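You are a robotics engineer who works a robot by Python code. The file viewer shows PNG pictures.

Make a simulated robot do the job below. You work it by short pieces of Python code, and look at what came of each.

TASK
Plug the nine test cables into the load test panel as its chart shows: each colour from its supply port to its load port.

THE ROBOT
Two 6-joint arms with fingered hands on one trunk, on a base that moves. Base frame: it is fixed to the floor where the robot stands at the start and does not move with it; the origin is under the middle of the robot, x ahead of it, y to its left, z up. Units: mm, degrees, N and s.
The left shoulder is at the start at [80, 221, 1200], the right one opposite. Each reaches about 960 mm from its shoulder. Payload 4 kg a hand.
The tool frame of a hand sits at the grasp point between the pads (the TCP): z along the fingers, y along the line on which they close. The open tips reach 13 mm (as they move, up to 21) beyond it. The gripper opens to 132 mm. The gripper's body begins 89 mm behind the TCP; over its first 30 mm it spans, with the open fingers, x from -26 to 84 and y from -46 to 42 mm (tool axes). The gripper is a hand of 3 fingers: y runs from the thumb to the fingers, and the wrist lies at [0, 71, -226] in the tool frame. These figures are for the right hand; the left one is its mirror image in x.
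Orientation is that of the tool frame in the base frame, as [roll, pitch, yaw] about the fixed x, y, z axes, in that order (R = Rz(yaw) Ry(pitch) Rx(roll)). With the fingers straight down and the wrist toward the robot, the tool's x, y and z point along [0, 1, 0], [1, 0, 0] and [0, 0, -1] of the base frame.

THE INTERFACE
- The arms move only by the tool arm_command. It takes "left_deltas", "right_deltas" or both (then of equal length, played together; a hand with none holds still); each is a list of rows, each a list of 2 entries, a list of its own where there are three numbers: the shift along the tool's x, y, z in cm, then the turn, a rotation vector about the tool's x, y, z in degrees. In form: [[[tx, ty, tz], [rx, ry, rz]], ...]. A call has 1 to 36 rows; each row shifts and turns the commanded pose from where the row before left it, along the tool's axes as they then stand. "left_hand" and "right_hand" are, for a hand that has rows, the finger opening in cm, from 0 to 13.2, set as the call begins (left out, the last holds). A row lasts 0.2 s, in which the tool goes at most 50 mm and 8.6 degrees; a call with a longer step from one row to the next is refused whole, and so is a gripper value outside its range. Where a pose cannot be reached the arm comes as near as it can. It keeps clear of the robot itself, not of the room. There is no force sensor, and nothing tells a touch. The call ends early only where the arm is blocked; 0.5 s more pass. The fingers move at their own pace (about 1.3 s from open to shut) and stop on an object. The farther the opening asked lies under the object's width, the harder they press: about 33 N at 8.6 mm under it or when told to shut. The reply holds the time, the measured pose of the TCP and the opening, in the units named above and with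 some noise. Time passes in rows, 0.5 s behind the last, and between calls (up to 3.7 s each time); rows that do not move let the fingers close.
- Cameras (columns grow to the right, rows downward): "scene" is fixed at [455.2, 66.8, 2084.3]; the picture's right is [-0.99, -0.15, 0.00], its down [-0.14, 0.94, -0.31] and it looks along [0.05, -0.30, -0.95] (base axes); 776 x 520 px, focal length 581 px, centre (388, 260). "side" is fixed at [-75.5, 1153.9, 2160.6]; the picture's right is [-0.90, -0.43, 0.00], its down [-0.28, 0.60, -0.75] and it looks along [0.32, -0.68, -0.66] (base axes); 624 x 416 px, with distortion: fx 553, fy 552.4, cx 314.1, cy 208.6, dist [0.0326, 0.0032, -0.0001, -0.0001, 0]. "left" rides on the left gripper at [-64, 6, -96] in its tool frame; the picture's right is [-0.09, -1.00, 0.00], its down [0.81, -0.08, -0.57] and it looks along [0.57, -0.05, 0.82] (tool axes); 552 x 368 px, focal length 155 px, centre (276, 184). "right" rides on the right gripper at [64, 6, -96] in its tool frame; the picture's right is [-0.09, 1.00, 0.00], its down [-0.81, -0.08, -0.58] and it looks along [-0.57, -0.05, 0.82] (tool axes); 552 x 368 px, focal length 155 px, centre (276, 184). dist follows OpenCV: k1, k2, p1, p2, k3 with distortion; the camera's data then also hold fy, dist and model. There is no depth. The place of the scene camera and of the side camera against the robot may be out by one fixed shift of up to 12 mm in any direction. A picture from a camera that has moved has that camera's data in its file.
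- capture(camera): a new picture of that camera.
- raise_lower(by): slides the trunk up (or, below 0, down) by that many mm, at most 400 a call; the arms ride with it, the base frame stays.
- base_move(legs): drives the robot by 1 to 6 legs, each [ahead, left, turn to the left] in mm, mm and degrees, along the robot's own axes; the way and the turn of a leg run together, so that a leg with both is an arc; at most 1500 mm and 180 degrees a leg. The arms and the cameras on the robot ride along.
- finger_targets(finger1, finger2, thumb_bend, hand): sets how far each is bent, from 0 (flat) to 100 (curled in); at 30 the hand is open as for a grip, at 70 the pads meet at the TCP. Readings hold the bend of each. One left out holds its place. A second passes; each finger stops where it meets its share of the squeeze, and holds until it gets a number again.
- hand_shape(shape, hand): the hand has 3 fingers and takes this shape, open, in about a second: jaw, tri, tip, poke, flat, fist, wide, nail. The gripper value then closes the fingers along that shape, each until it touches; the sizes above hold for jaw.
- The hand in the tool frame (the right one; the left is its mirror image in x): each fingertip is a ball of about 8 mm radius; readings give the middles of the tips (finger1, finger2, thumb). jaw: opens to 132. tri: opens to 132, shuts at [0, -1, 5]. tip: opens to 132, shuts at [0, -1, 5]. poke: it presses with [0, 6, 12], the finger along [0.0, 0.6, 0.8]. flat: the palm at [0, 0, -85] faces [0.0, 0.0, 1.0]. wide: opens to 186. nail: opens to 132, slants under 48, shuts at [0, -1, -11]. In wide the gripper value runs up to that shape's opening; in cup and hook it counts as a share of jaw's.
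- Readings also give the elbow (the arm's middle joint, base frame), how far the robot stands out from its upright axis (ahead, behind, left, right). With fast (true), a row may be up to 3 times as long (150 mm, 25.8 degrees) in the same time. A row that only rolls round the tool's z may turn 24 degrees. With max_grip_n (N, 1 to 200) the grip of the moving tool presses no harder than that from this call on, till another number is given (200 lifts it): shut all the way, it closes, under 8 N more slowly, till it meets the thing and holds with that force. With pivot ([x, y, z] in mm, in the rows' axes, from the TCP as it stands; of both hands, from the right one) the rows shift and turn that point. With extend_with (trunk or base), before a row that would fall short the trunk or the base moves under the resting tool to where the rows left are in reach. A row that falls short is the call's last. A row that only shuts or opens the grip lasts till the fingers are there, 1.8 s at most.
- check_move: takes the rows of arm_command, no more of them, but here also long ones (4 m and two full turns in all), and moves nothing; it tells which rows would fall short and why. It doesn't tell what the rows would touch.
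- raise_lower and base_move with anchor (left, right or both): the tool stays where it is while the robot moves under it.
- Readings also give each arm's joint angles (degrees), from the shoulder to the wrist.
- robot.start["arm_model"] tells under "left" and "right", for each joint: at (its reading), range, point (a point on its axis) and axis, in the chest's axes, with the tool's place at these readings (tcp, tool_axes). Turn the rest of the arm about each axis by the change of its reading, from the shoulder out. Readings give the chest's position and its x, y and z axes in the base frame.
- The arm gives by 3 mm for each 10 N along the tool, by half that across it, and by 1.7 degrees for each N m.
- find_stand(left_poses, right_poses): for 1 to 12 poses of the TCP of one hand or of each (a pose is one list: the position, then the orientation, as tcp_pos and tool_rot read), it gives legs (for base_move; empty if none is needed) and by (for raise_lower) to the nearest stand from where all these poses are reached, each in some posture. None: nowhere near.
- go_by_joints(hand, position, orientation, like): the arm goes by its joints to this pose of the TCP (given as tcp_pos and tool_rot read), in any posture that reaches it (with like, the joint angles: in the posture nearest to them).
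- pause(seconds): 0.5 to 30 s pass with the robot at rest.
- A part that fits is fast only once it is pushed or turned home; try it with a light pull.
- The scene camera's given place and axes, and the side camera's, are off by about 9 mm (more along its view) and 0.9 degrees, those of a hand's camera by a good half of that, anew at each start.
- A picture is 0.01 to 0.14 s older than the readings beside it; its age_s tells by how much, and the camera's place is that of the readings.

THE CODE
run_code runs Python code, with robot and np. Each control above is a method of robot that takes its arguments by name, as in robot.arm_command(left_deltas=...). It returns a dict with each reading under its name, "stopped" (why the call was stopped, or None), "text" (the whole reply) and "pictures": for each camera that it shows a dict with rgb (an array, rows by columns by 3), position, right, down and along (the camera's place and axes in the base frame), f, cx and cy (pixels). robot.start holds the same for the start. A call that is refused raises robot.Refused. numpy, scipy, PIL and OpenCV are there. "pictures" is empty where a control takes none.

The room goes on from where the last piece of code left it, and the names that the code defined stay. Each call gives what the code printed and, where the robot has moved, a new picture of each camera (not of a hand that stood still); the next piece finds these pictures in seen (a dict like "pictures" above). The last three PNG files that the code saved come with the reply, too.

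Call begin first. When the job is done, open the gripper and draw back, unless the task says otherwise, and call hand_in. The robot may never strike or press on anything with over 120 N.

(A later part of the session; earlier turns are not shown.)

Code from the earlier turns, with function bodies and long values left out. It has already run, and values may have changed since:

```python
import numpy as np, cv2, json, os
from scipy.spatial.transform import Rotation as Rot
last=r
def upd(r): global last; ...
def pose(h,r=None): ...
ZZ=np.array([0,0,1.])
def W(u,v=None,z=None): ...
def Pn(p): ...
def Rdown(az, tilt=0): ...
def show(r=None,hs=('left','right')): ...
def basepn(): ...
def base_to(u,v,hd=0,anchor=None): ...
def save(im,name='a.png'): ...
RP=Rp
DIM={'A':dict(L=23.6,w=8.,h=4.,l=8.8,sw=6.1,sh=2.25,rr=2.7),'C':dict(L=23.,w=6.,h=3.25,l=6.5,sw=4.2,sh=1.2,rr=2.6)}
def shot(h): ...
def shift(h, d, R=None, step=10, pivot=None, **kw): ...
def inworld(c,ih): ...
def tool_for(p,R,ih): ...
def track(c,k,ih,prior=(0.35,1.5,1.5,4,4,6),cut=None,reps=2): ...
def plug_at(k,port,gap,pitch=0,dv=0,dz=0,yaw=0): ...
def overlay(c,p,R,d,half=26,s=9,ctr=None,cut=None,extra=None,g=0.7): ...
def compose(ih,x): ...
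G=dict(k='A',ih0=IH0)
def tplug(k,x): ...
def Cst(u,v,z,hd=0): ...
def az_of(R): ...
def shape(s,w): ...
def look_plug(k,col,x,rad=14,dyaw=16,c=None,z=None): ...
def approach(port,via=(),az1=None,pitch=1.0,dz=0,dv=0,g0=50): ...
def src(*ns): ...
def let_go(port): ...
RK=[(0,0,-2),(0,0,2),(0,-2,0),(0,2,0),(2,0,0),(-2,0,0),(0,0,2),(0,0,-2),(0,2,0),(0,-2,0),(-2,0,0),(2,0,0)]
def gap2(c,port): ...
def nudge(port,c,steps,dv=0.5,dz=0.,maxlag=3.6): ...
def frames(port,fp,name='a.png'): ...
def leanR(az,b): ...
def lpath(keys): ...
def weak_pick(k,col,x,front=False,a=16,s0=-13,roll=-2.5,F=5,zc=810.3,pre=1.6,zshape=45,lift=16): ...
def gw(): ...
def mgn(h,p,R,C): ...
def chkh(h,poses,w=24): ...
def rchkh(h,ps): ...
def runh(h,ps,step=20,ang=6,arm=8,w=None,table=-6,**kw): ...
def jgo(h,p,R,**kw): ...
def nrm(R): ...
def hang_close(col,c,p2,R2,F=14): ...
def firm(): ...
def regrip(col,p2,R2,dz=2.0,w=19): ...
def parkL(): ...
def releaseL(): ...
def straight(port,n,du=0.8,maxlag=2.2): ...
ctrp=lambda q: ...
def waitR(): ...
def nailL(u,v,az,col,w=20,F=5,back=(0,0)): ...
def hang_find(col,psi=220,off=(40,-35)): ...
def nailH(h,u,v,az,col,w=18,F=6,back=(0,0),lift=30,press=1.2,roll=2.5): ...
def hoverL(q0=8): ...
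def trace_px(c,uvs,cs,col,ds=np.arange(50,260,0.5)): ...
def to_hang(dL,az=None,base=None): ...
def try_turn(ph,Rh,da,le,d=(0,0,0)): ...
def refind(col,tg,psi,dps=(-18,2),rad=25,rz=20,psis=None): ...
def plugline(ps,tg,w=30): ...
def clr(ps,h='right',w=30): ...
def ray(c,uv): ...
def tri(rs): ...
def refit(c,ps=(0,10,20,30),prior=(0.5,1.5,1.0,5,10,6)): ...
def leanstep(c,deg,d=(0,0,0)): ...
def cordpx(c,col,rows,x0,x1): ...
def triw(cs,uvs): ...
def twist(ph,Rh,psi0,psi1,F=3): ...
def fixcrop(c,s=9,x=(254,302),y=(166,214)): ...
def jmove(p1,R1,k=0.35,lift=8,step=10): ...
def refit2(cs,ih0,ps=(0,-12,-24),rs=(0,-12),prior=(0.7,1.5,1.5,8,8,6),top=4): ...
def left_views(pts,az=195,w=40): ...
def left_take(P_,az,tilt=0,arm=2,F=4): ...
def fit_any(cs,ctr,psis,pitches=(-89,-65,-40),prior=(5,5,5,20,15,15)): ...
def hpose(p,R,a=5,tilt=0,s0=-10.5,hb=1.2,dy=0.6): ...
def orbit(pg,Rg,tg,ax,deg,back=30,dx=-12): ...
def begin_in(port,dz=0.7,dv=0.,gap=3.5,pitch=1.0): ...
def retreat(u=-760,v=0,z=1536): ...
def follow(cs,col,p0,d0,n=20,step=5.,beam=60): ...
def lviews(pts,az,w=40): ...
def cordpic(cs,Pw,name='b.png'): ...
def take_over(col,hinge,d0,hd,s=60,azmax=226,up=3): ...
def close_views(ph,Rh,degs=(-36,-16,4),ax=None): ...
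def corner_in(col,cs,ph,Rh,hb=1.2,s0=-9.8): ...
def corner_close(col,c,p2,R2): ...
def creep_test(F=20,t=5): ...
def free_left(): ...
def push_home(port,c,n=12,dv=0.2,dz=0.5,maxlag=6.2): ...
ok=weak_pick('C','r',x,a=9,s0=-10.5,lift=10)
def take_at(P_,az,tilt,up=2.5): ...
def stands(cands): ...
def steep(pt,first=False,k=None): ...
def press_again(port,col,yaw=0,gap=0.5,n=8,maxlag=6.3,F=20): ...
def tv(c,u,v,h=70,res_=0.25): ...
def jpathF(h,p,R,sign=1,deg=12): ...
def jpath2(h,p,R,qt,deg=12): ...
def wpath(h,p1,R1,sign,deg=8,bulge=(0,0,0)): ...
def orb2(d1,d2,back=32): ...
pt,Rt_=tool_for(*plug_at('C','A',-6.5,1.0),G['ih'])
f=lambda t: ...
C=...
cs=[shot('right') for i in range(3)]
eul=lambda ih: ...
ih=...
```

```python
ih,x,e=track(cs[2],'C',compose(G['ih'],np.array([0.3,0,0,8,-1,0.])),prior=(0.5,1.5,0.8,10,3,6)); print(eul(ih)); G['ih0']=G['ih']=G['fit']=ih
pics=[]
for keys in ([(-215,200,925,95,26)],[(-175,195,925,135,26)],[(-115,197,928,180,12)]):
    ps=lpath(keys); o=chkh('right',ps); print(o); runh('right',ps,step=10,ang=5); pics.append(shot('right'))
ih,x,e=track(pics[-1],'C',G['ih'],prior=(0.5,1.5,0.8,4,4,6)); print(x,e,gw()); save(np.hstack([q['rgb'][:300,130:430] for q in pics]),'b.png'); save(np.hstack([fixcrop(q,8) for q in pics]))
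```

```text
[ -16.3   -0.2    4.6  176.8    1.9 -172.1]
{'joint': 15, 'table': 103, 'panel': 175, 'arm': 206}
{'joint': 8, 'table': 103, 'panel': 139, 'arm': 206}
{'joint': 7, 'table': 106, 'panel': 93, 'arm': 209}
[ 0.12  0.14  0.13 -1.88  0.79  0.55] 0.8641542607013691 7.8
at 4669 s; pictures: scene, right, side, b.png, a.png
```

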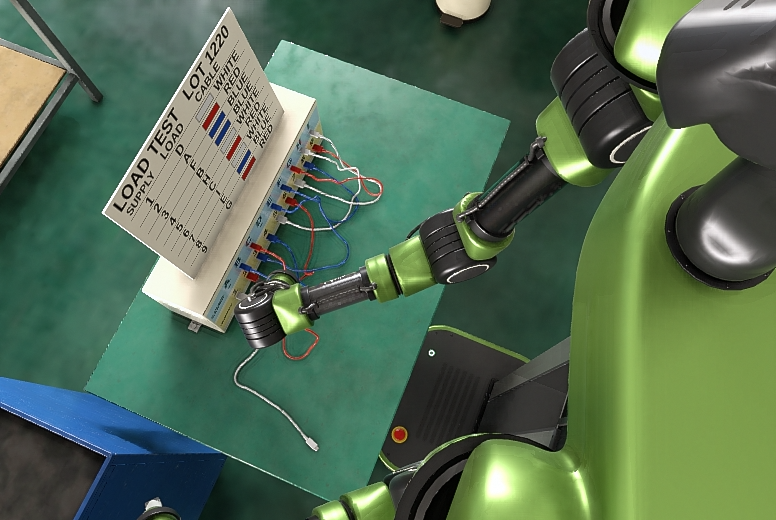

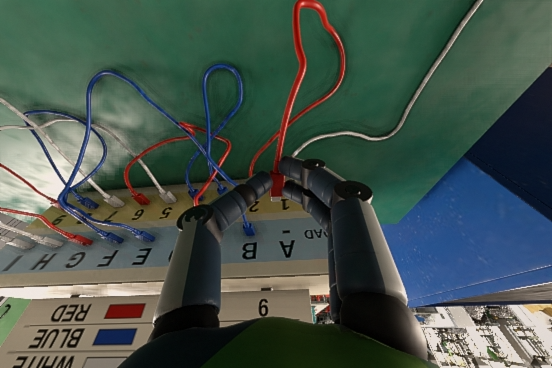

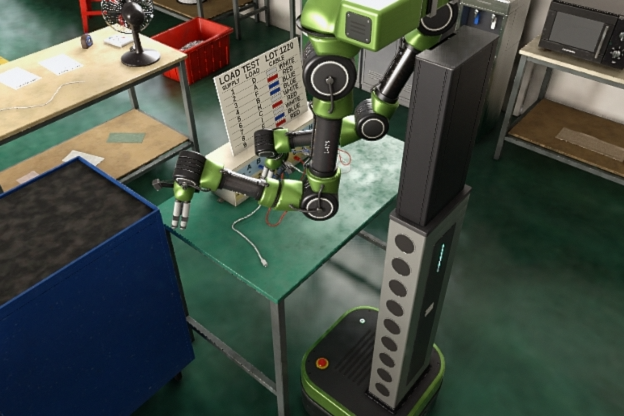

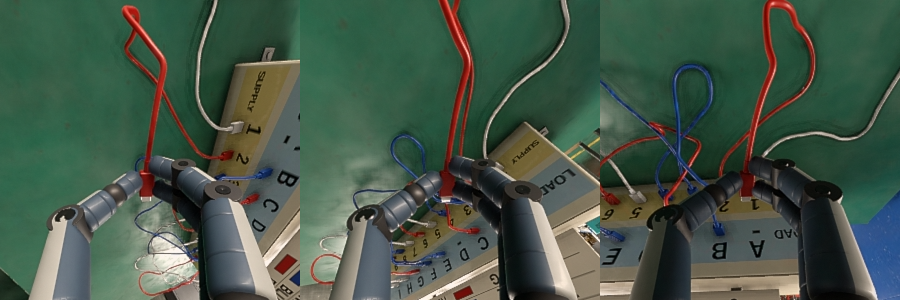

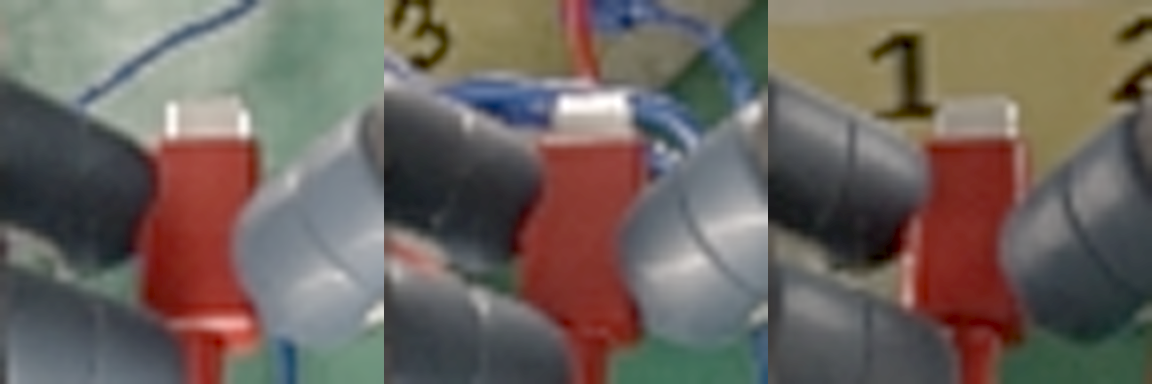

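```python
upd(robot.raise_lower(by=-33.,anchor='right'))
c=approach('A',g0=35); c=begin_in('A',dz=0.6); print(eul(G['ih']),gap2(c,'A'))
p,R=inworld(c,G['ih']); save(np.hstack([overlay(c,p,R,d,half=25,s=10) for d in (None,DIM['C'])]),'b.png'); frames('A',[c])
```

```text
in hand [0.18 0.03 0.23 0.33 0.02 1.5 ] 0.92 w 7.8
  in hand [0.07 0.14 0.59 0.36 0.76 0.79] 0.82 w 7.8
  front extents at home [ 1.77  1.53  2.1   5.67 12.6 ] f0 -1.01
  servo [-3.3   0.63  0.74 -0.16  0.59  0.29]
[ -16.4    0.1    4.3  177.1    1.5 -173.3] 8.343235622286626
at 4675 s; pictures: scene, right, left, side, b.png, a.png
```

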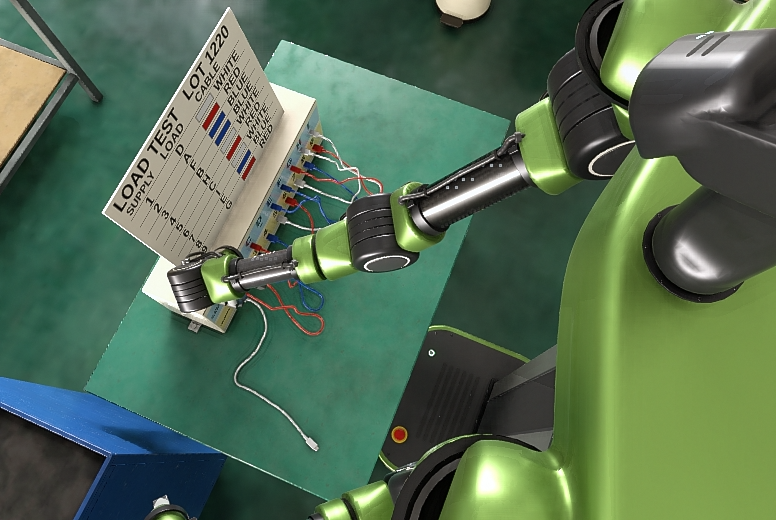

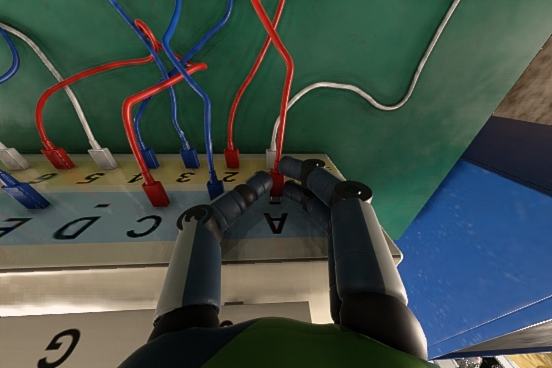

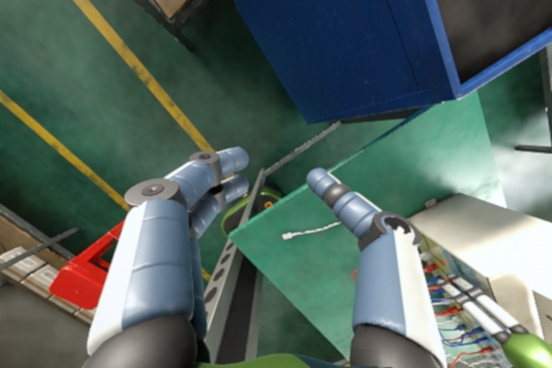

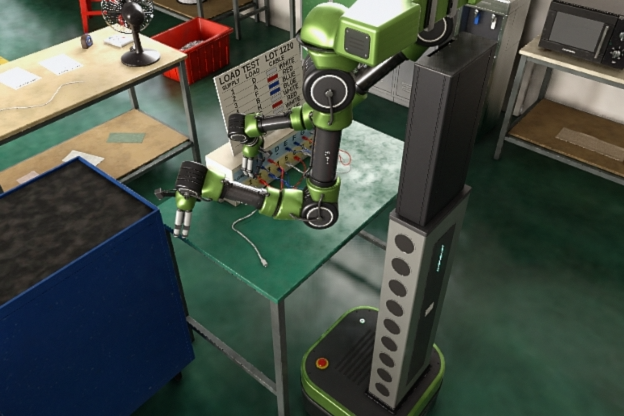

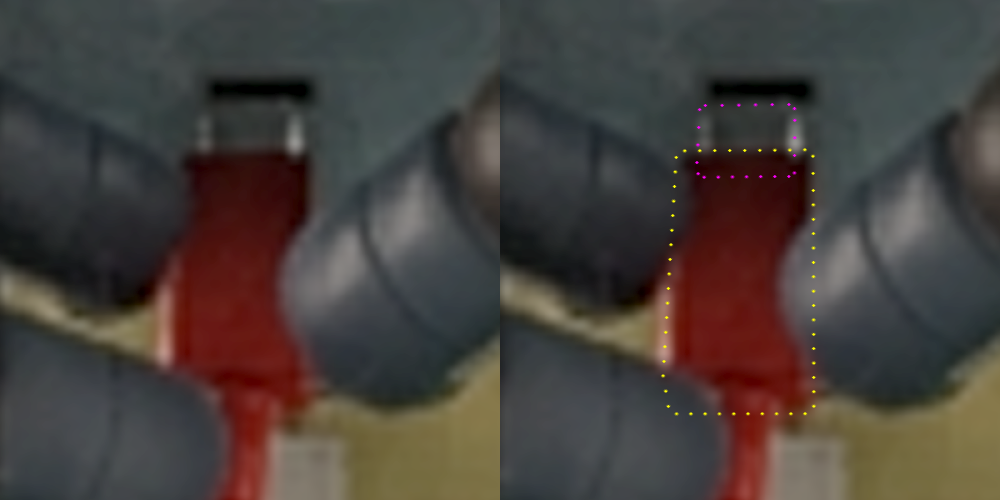

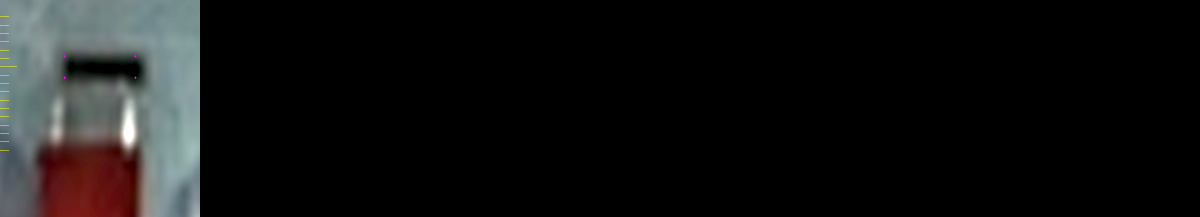

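```python
c=begin_in('A',dz=0.6,dv=-0.5,gap=2.8); c=nudge('A',c,[(0,0,0)]*5,dv=-0.5,dz=0.6,maxlag=2.6); frames('A',G['fp'])
```

```text
servo [-2.71 -0.28  0.81 -0.17  0.56  0.33]
[-2.1 -0.4 0.5 g8.4 L0.3] [-1.6 -0.6 0.4 g8.4 L0.7] [-0.8 -0.7 0.5 g7.8 L0.8] [-0.1 -0.7 0.4 g7.2 L1.0] [0.2 -0.6 0.3 g7.1 L1.6] w 7.8
at 4679 s; pictures: scene, right, side, a.png
```

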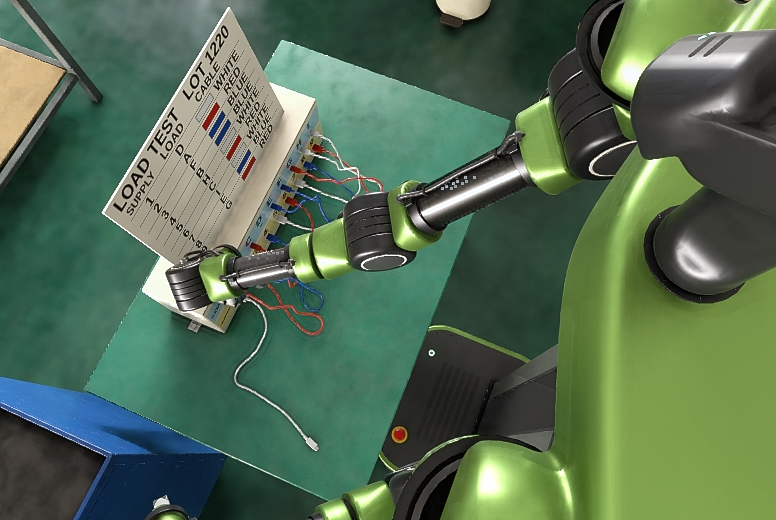

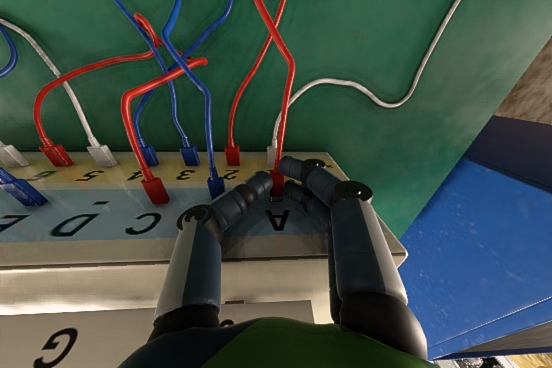

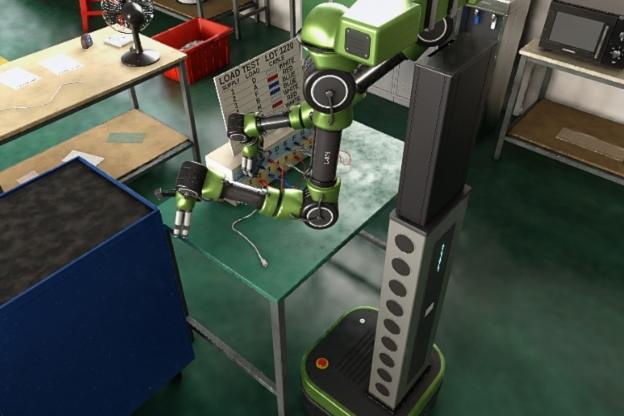

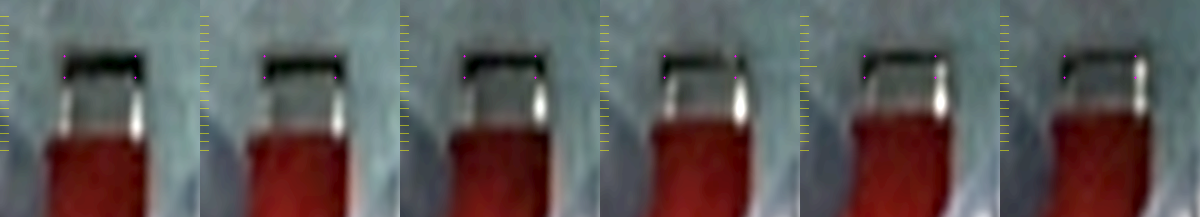

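```python
G['fp']=[c]; c=nudge('A',c,[(0,0,0)]*2+RK[:4],dv=-0.1,dz=0.5,maxlag=2.7); c=nudge('A',c,RK[4:8],dv=-0.1,dz=0.5,maxlag=3.4); frames('A',G['fp'])
```

```text
[0.5 -0.4 0.2 g6.8 L2.2] [0.6 -0.4 0.2 g6.8 L2.6] [0.8 -0.1 0.6 g6.5 L2.5] [0.9 -0.4 0.5 g6.5 L2.6] [0.8 -0.2 0.7 g6.8 L2.9] [0.9 0.1 0.3 g6.5 L2.7] w 7.8
[1.0 -0.3 0.2 g6.3 L3.3] [1.4 -0.3 0.7 g5.9 L3.0] [1.5 -0.3 0.4 g6.2 L3.3] [1.4 -0.2 0.3 g5.8 L3.5] w 7.8
at 4687 s; pictures: scene, side, a.png
```

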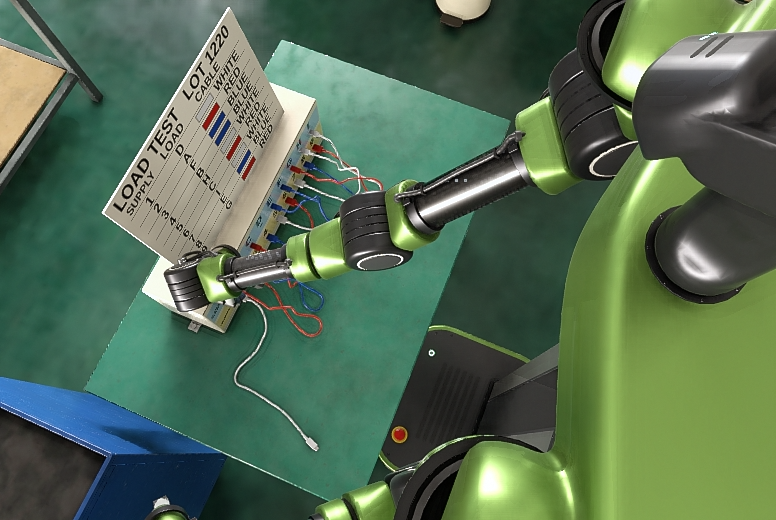

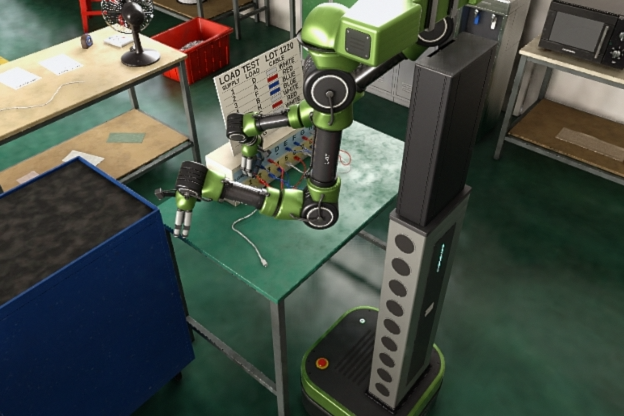

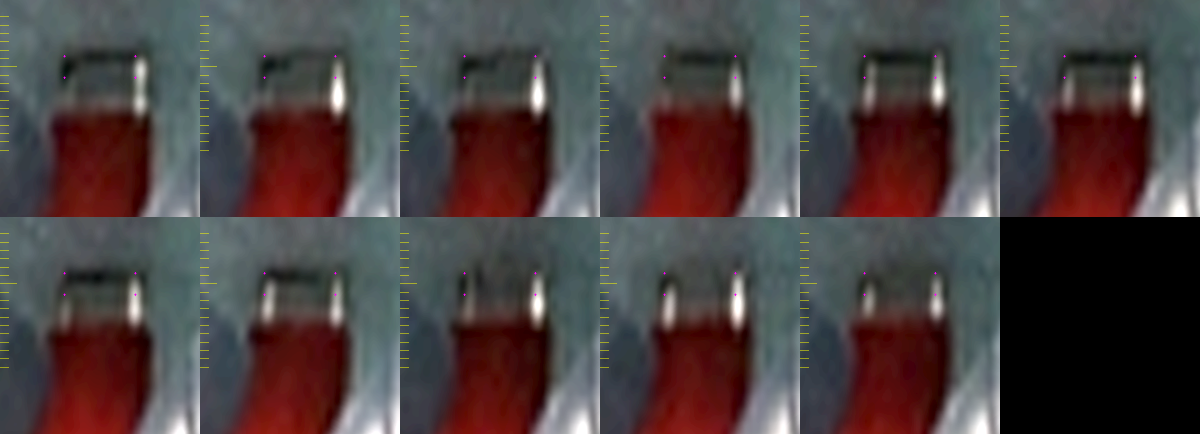

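```python
G['fp']=[c]; c=nudge('A',c,RK[8:12]+RK[:6],dv=-0.1,dz=0.4,maxlag=4.4); frames('A',G['fp']); save(fixcrop(c,12),'b.png')
```

```text
[2.1 -0.4 -0.0 g5.4 L3.7] [2.2 -0.2 0.3 g5.3 L4.3] [2.2 -0.0 0.5 g5.4 L4.4] [2.1 0.0 0.5 g5.4 L4.5] [2.2 0.1 0.6 g5.2 L4.4] [2.5 0.2 0.2 g5.1 L4.1] [2.6 0.2 0.2 g5.3 L4.3] [2.6 0.3 0.3 g5.1 L4.4] [2.8 0.1 0.4 g4.9 L4.3] [2.8 -0.1 0.5 g4.7 L4.4] w 7.8
at 4697 s; pictures: scene, side, a.png, b.png
```

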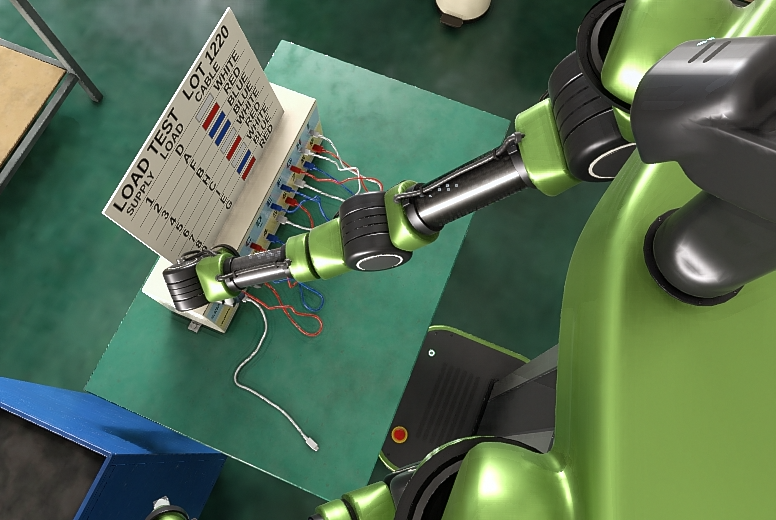

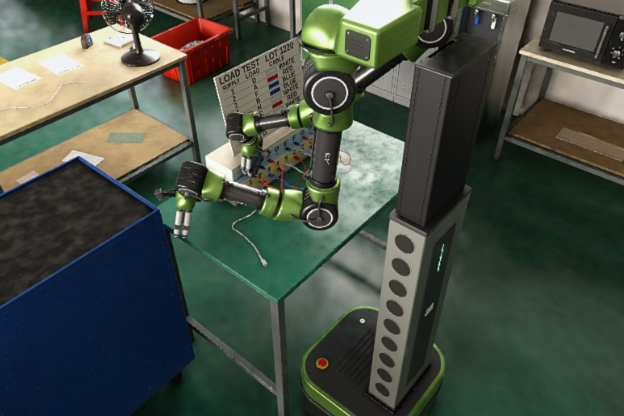

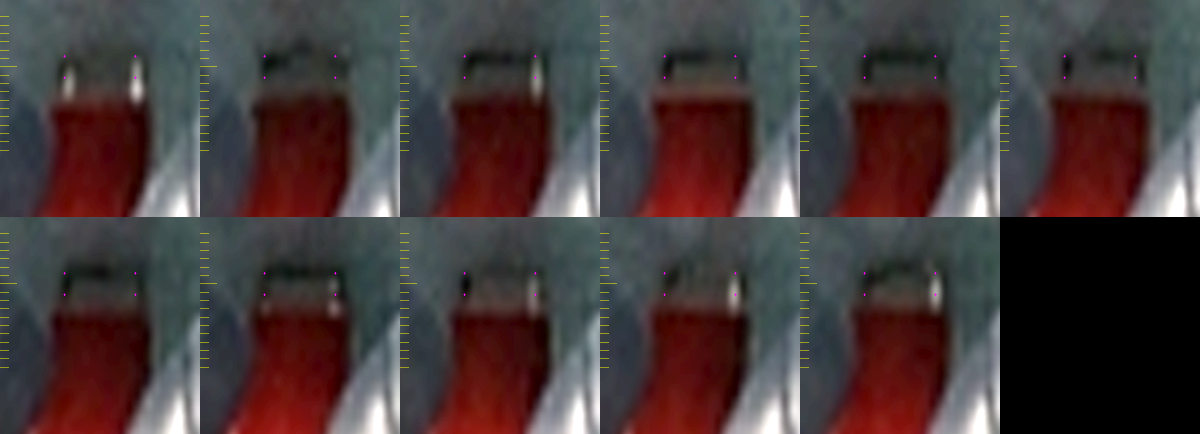

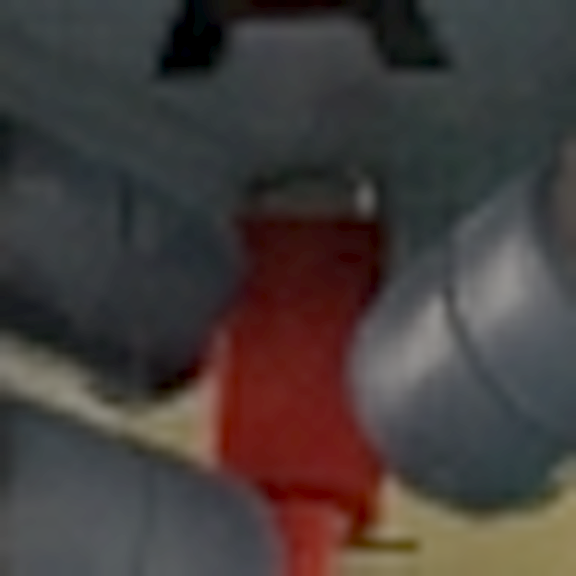

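```python
c=nudge('A',c,[(0,0,2)],dv=0.1,dz=0.4,maxlag=4.8); c=push_home('A',c,dv=0.1,dz=0.5); save(fixcrop(c,12),'b.png')
```

```text
[2.9 -0.1 0.7 g4.8 L4.7] w 7.7
[2.9 -0.2 0.1 g4.7 L5.6] [3.2 -0.2 0.5 g4.6 L5.9] w 8.5
[3.2 -0.0 0.2 g4.6 L6.1] [3.3 -0.1 -0.3 g4.6 L6.1] w 8.6
[3.9 -0.1 0.1 g3.9 L5.6] [4.1 -0.2 0.9 g3.4 L6.0] w 8.6
[4.5 -0.1 0.6 g3.2 L5.8] [4.8 0.1 1.0 g2.6 L5.9] w 8.6
[5.4 -0.1 0.6 g2.2 L5.6] [5.6 -0.1 0.6 g1.9 L6.0] w 8.8
[6.0 -0.0 0.8 g1.9 L5.8] [5.8 -0.1 0.5 g1.9 L6.3] w 8.8
[5.9 0.1 0.8 g1.7 L6.2] [6.0 -0.3 0.1 g1.5 L6.1] w 8.9
at 4711 s; pictures: scene, right, side, a.png, b.png
```

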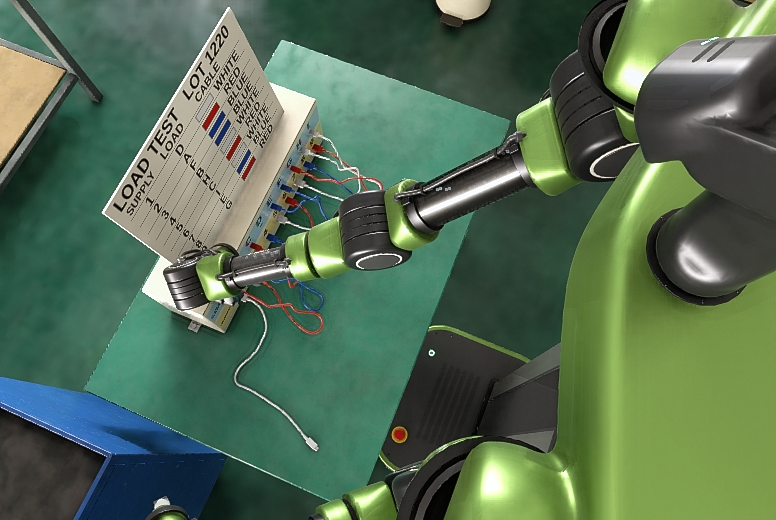

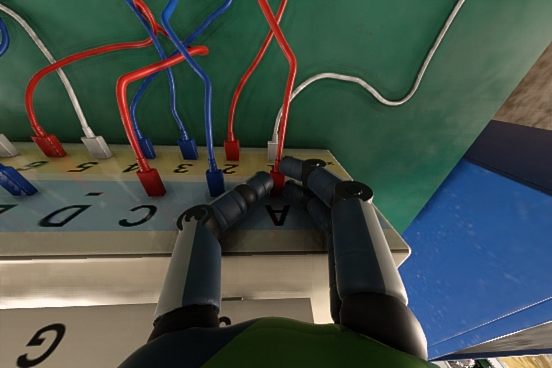

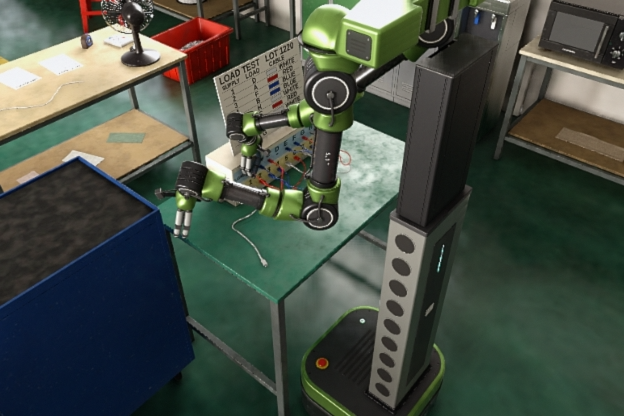

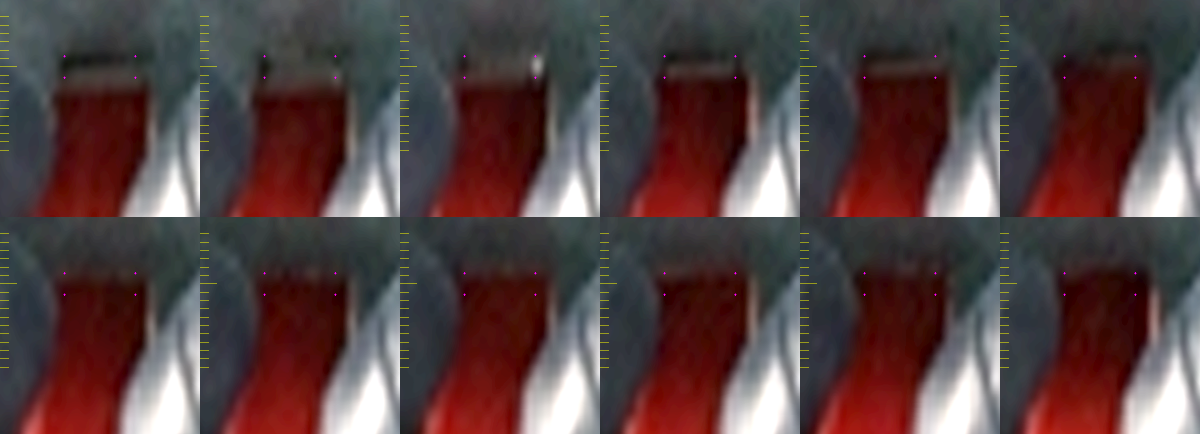

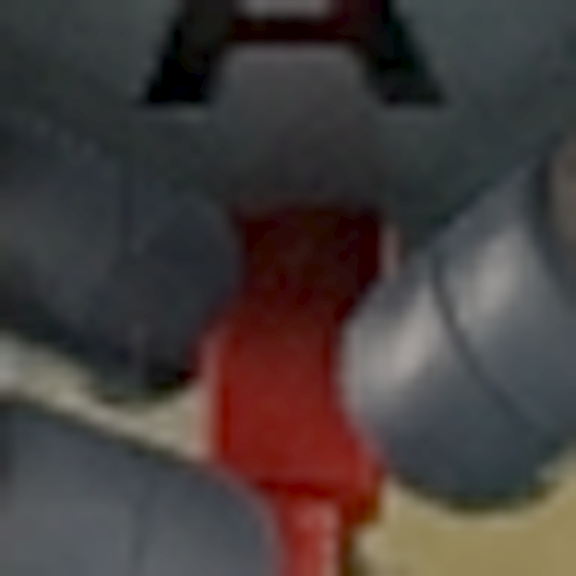

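```python
print(let_go('A')); q,ps,Rs=steep('A',True); save(np.hstack([overlay(q,ps,Rs,DIM['C'],half=25,s=10,cut=0.3)]),'a.png')
```

```text
seat A [-0.74 -0.06  0.03] [-0.25  0.17 -0.26] 0.86
-0.7368415596893567
seat A [-0.74 -0.06  0.03] [-0.89  0.14 -0.15] 0.66
at 4717 s; pictures: scene, right, side, a.png
```

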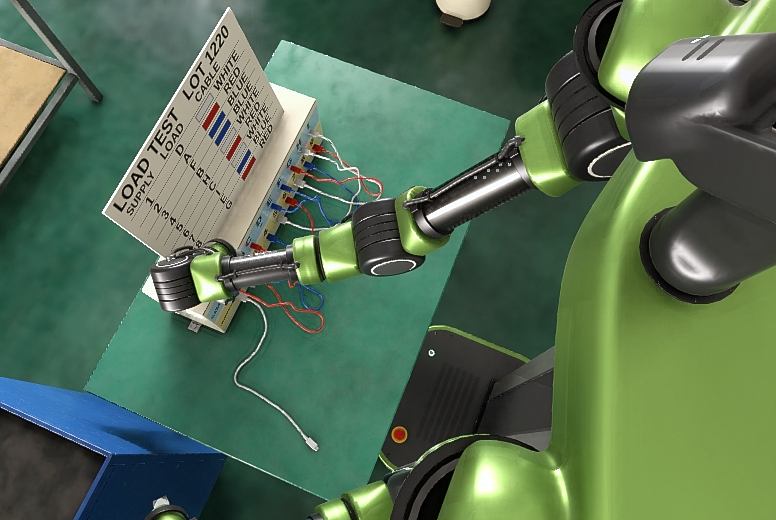

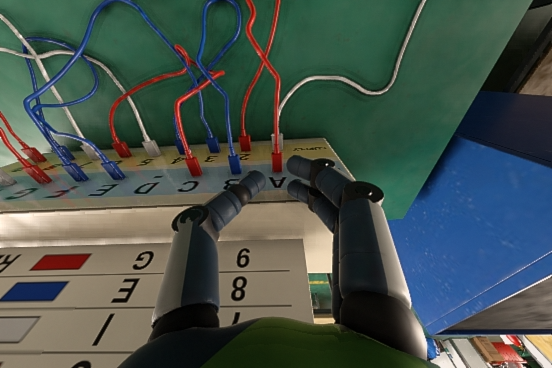

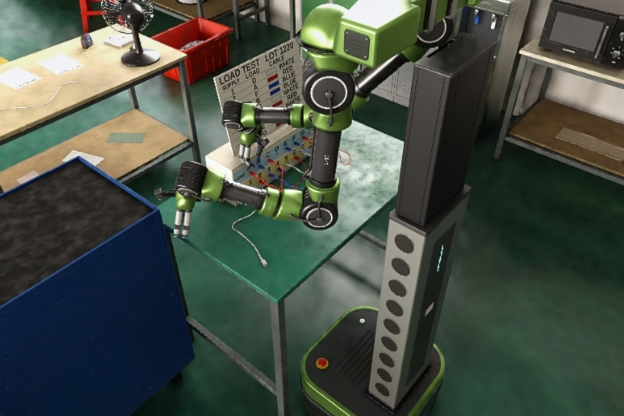

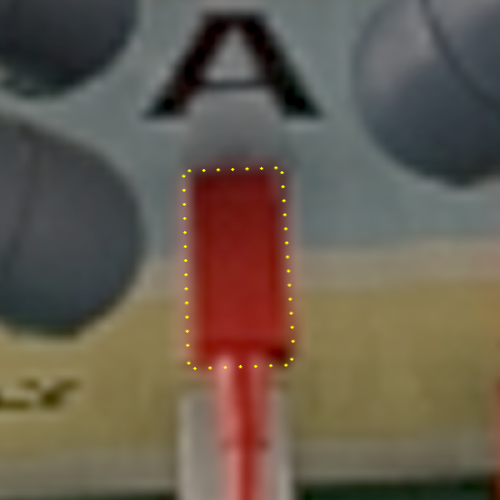

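```python
c=press_again('A','r',0,0.7); print(let_go('A')); q,ps,Rs=steep('A',True); save(np.hstack([overlay(q,ps,Rs,DIM['C'],half=25,s=10,cut=0.3)]),'b.png')
```

```text
err [-0.08  0.14  0.05 -0.23 -0.07  0.03] moved [ 0.03 -0.23  0.05 -0.03 -0.82  0.22] 0.76
w 3.6 fit [ 0.17 -0.17 -0.13 -1.4  -2.3   0.51] 0.9 balls [-35.6    8.33   1.28 -12.21  12.78   0.26 -20.42 -11.39   1.67]
start [ 5.81 -0.79  0.76  0.69  3.14 -1.47]
[6.0 -0.7 0.6 g1.4 L0.7] [6.0 -0.8 0.6 g1.3 L1.6] [6.2 -0.8 0.2 g1.4 L2.3] [6.2 -0.9 0.3 g1.2 L3.2] [6.2 -1.0 0.7 g1.2 L4.1] [6.6 -1.6 0.6 g1.3 L4.6] [6.9 -1.2 0.2 g1.2 L5.2] [6.9 -1.0 0.7 g1.4 L6.2] [7.1 -1.0 0.3 g1.3 L6.0] [7.0 -1.1 0.4 g1.1 L6.4] [7.2 -1.1 0.5 g1.0 L6.2] [7.1 -0.6 0.7 g0.9 L6.4] [7.3 -0.9 0.6 g1.2 L6.2] w 3.4
seat A [-0.42  0.01 -0.  ] [ 0.73 -0.01 -0.28] 0.85
-0.4155503224314063
seat A [-0.48 -0.06 -0.  ] [-0.72 -0.01  0.18] 0.75
at 4738 s; pictures: scene, right, side, a.png, b.png
```

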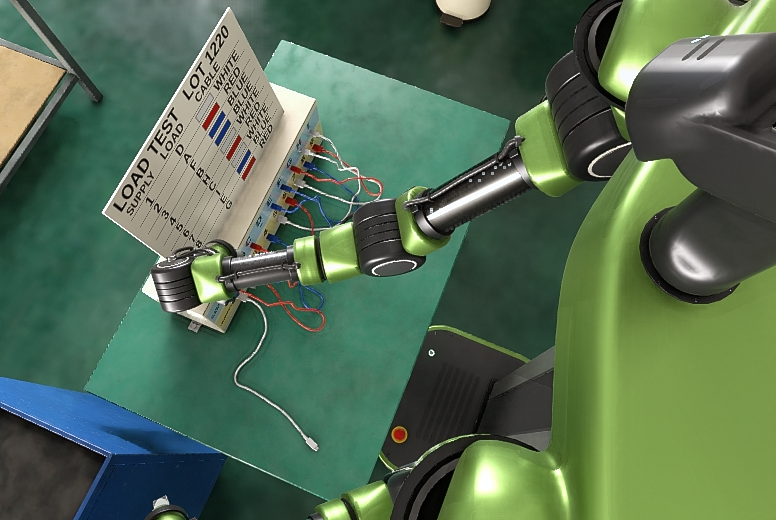

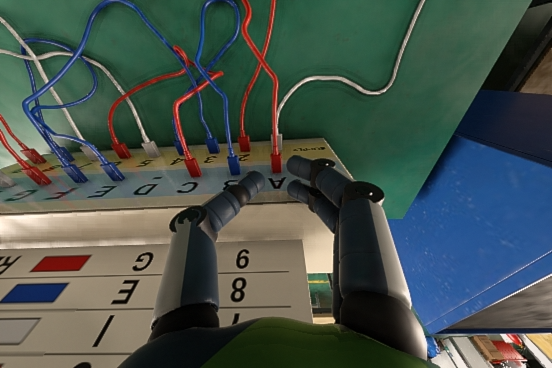

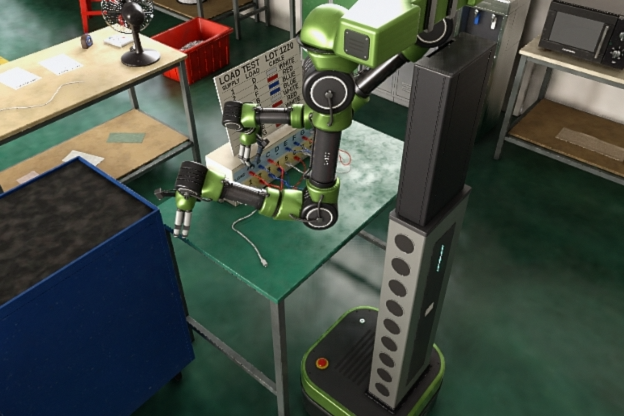

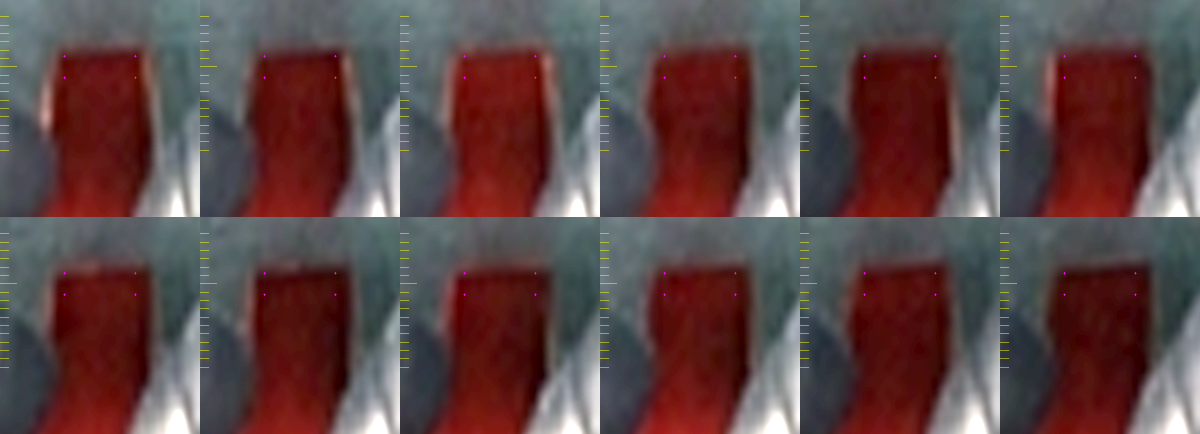

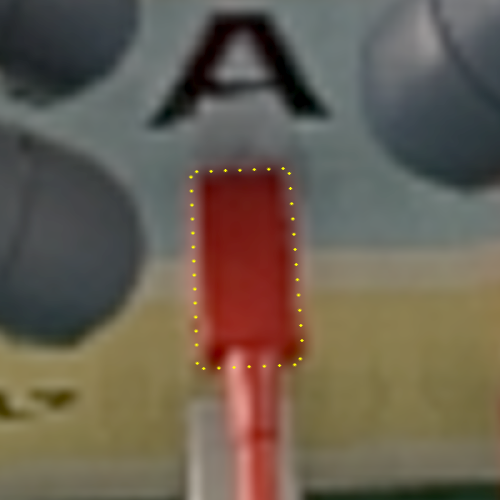

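```python
retreat(-740,185,1536); show()
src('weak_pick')
for (u,v,z) in [(-735,260,1490),(-735,260,1460),(-735,300,1490),(-735,220,1460)]:
    C=Cst(u,v,z); print(u,v,z,[f(mgn(h,p,R,C)) for h,p,R in (('right',W(-283,421,800),Rdown(-5)),('right',W(-270,310,846),Rdown(52,38)),('left',W(-215,378,846),Rdown(226,10)))])
```

```text
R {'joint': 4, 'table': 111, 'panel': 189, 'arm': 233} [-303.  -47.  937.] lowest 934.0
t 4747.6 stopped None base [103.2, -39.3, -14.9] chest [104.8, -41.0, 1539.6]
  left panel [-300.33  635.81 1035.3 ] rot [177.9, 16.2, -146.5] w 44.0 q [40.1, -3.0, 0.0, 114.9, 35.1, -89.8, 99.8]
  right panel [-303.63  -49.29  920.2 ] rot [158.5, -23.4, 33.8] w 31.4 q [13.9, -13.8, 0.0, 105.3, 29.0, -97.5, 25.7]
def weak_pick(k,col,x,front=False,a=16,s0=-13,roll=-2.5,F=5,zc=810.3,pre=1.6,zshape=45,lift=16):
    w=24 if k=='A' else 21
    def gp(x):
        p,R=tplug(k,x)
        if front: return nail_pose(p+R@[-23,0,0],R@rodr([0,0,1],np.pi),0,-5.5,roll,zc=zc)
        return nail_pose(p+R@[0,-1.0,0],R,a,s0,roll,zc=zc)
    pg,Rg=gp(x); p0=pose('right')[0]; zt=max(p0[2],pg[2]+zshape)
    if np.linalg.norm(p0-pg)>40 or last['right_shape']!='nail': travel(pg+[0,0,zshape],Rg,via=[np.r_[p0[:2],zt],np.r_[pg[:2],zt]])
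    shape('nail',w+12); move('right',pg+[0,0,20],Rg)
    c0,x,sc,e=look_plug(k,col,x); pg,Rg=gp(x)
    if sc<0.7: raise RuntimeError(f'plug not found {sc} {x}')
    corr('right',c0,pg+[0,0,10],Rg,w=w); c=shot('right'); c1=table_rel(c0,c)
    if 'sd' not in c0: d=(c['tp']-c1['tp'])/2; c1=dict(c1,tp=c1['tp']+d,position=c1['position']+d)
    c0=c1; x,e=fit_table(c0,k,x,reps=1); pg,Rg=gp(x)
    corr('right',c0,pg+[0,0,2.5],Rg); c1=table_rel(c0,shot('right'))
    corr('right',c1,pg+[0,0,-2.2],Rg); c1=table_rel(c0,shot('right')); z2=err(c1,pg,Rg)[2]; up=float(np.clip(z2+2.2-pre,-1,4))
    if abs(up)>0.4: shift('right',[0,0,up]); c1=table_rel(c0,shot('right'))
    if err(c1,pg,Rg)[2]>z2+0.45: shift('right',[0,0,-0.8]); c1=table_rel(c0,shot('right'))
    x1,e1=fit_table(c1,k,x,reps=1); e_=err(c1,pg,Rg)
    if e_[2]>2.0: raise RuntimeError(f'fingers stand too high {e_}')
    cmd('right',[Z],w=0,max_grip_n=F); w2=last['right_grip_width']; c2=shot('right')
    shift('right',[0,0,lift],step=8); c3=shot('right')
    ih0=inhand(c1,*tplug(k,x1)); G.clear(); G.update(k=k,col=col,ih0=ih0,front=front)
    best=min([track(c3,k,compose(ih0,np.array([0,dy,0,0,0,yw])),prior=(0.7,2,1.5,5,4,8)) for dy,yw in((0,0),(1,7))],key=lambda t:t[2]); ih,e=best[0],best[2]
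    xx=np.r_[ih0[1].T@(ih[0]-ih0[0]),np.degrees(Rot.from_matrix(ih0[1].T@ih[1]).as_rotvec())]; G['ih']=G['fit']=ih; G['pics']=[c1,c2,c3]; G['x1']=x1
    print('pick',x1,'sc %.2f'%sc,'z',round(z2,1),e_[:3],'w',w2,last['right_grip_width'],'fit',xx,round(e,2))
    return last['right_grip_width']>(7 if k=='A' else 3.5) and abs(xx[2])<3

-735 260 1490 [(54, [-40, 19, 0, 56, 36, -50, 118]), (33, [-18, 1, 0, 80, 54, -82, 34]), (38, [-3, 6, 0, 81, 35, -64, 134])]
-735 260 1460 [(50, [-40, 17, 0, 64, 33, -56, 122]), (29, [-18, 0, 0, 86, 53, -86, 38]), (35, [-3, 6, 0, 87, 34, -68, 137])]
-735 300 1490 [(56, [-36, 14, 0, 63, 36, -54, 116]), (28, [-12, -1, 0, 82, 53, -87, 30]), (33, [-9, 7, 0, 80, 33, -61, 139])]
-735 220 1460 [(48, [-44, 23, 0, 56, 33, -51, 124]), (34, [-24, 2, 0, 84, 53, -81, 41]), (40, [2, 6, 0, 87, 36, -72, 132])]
at 4748 s; pictures: scene, right, left, side
```

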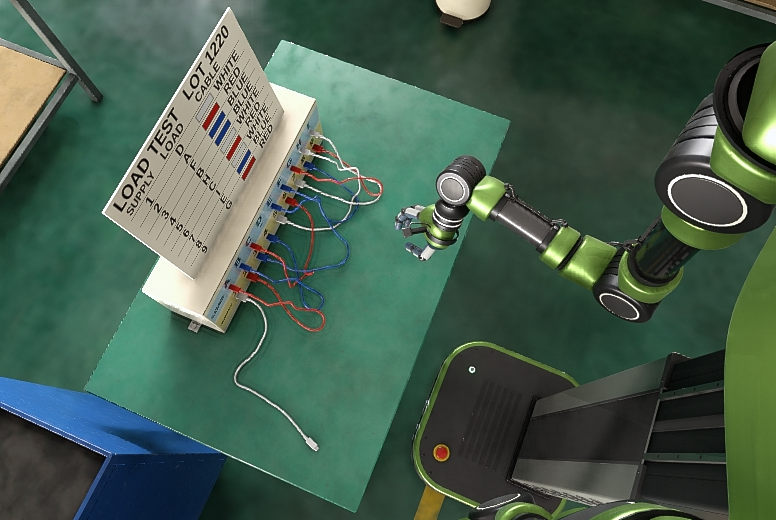

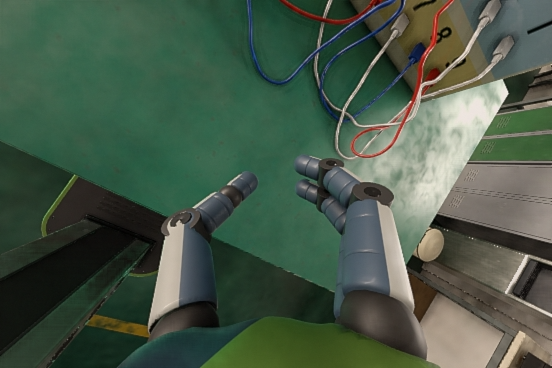

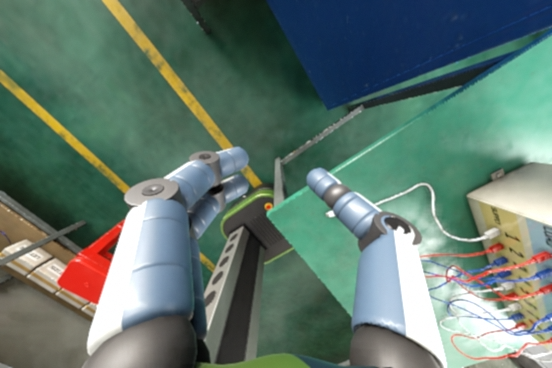

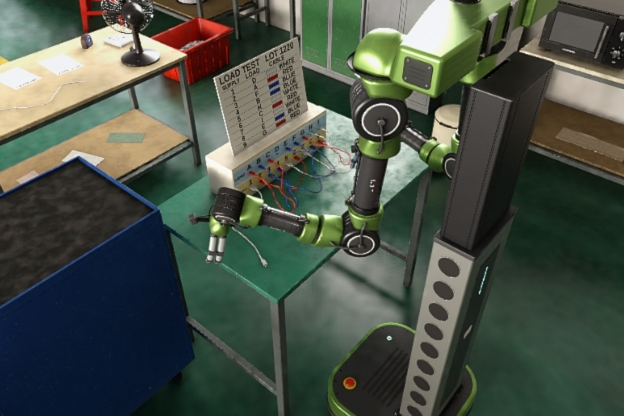

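```python
base_to(-735,260); shift('right',ZZ*45); upd(robot.raise_lower(by=float(1490-last['chest position'][2]))); shape('nail',33)
ps,qs=wpath('right',W(-283,421,875),Rdown(0),-1,bulge=(-20,0,25)); o=chkh('right',ps); print(qs[-1].round(),o,rchkh('right',ps)[:30]); runh('right',ps,step=30,ang=7)
c0,x,sc,e=look_plug('C','w',(-292,423,165)); print(x,sc,e); save(np.hstack([overlay(c0,*tplug('C',x),d,half=25,s=9) for d in (None,DIM['C'])]))
```

```text
[-40.  17.   0.  72.  33. -65. 122.] {'joint': 12, 'table': 61, 'panel': 218, 'arm': 192} every row is in reach
right fi
[-289.44  427.82  159.94] 1.2683313 0.5223651754574278
at 4761 s; pictures: scene, right, left, side, a.png
```

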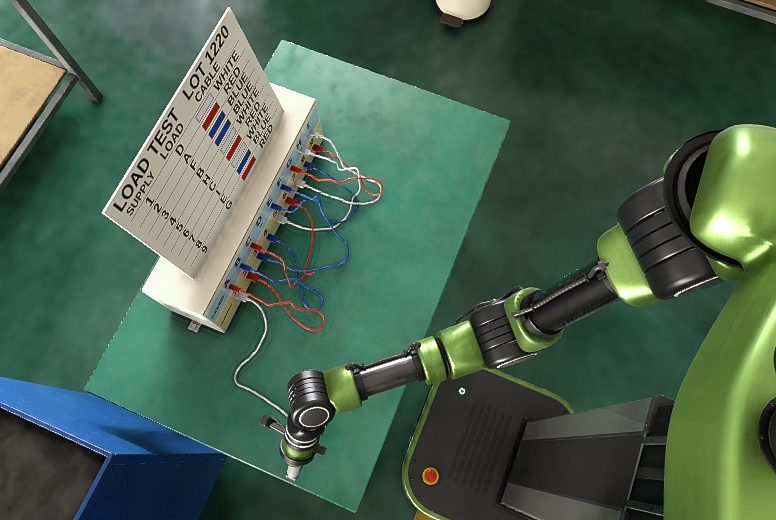

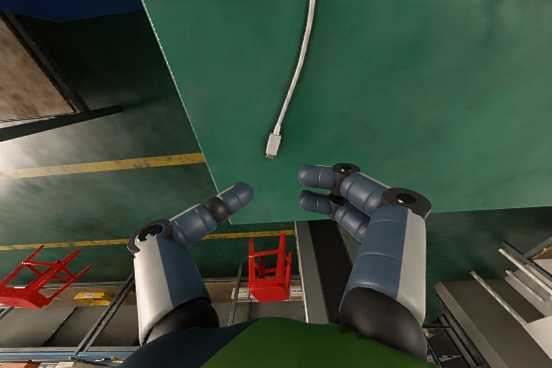

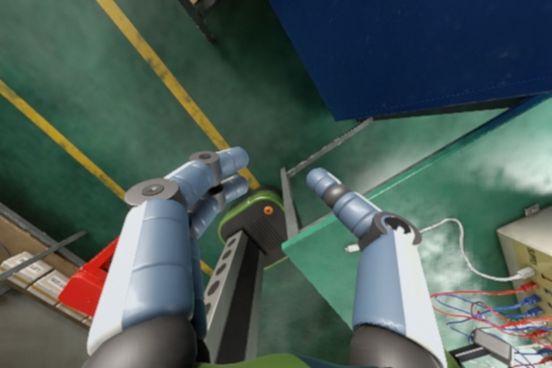

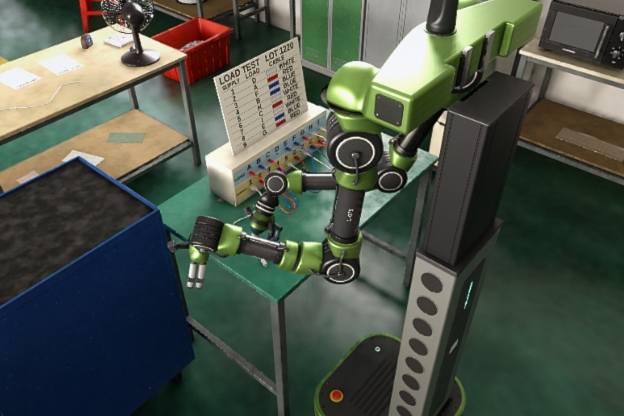

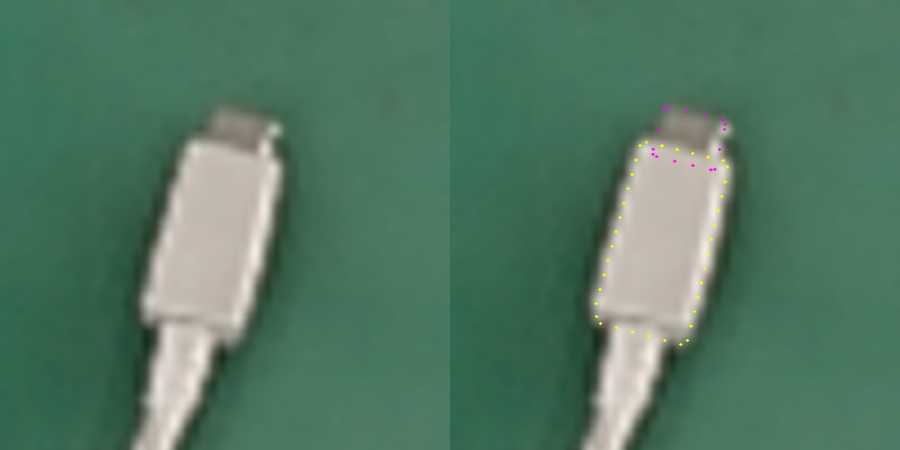

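```python
ok=weak_pick('C','w',x); print(ok); save(np.hstack([overlay(q,*inworld(q,G['ih']),None,half=25,s=7) for q in G['pics']]))
```

```text
Traceback (most recent call last):
  File "code625", line 1, in <module>
    ok=weak_pick('C','w',x); print(ok); save(np.hstack([overlay(q,*inworld(q,G['ih']),None,half=25,s=7) for q in G['pics']]))
  File "code303", line 20, in weak_pick
    if e_[2]>2.0: raise RuntimeError(f'fingers stand too high {e_}')
                  ^^^^^^^^^^^^^^^^^^^^^^^^^^^^^^^^^^^^^^^^^^^^^^^^^^
RuntimeError: fingers stand too high [ 0.11  0.41  2.04  0.23 -0.01  0.1 ]
at 4767 s; pictures: scene, right, side
```

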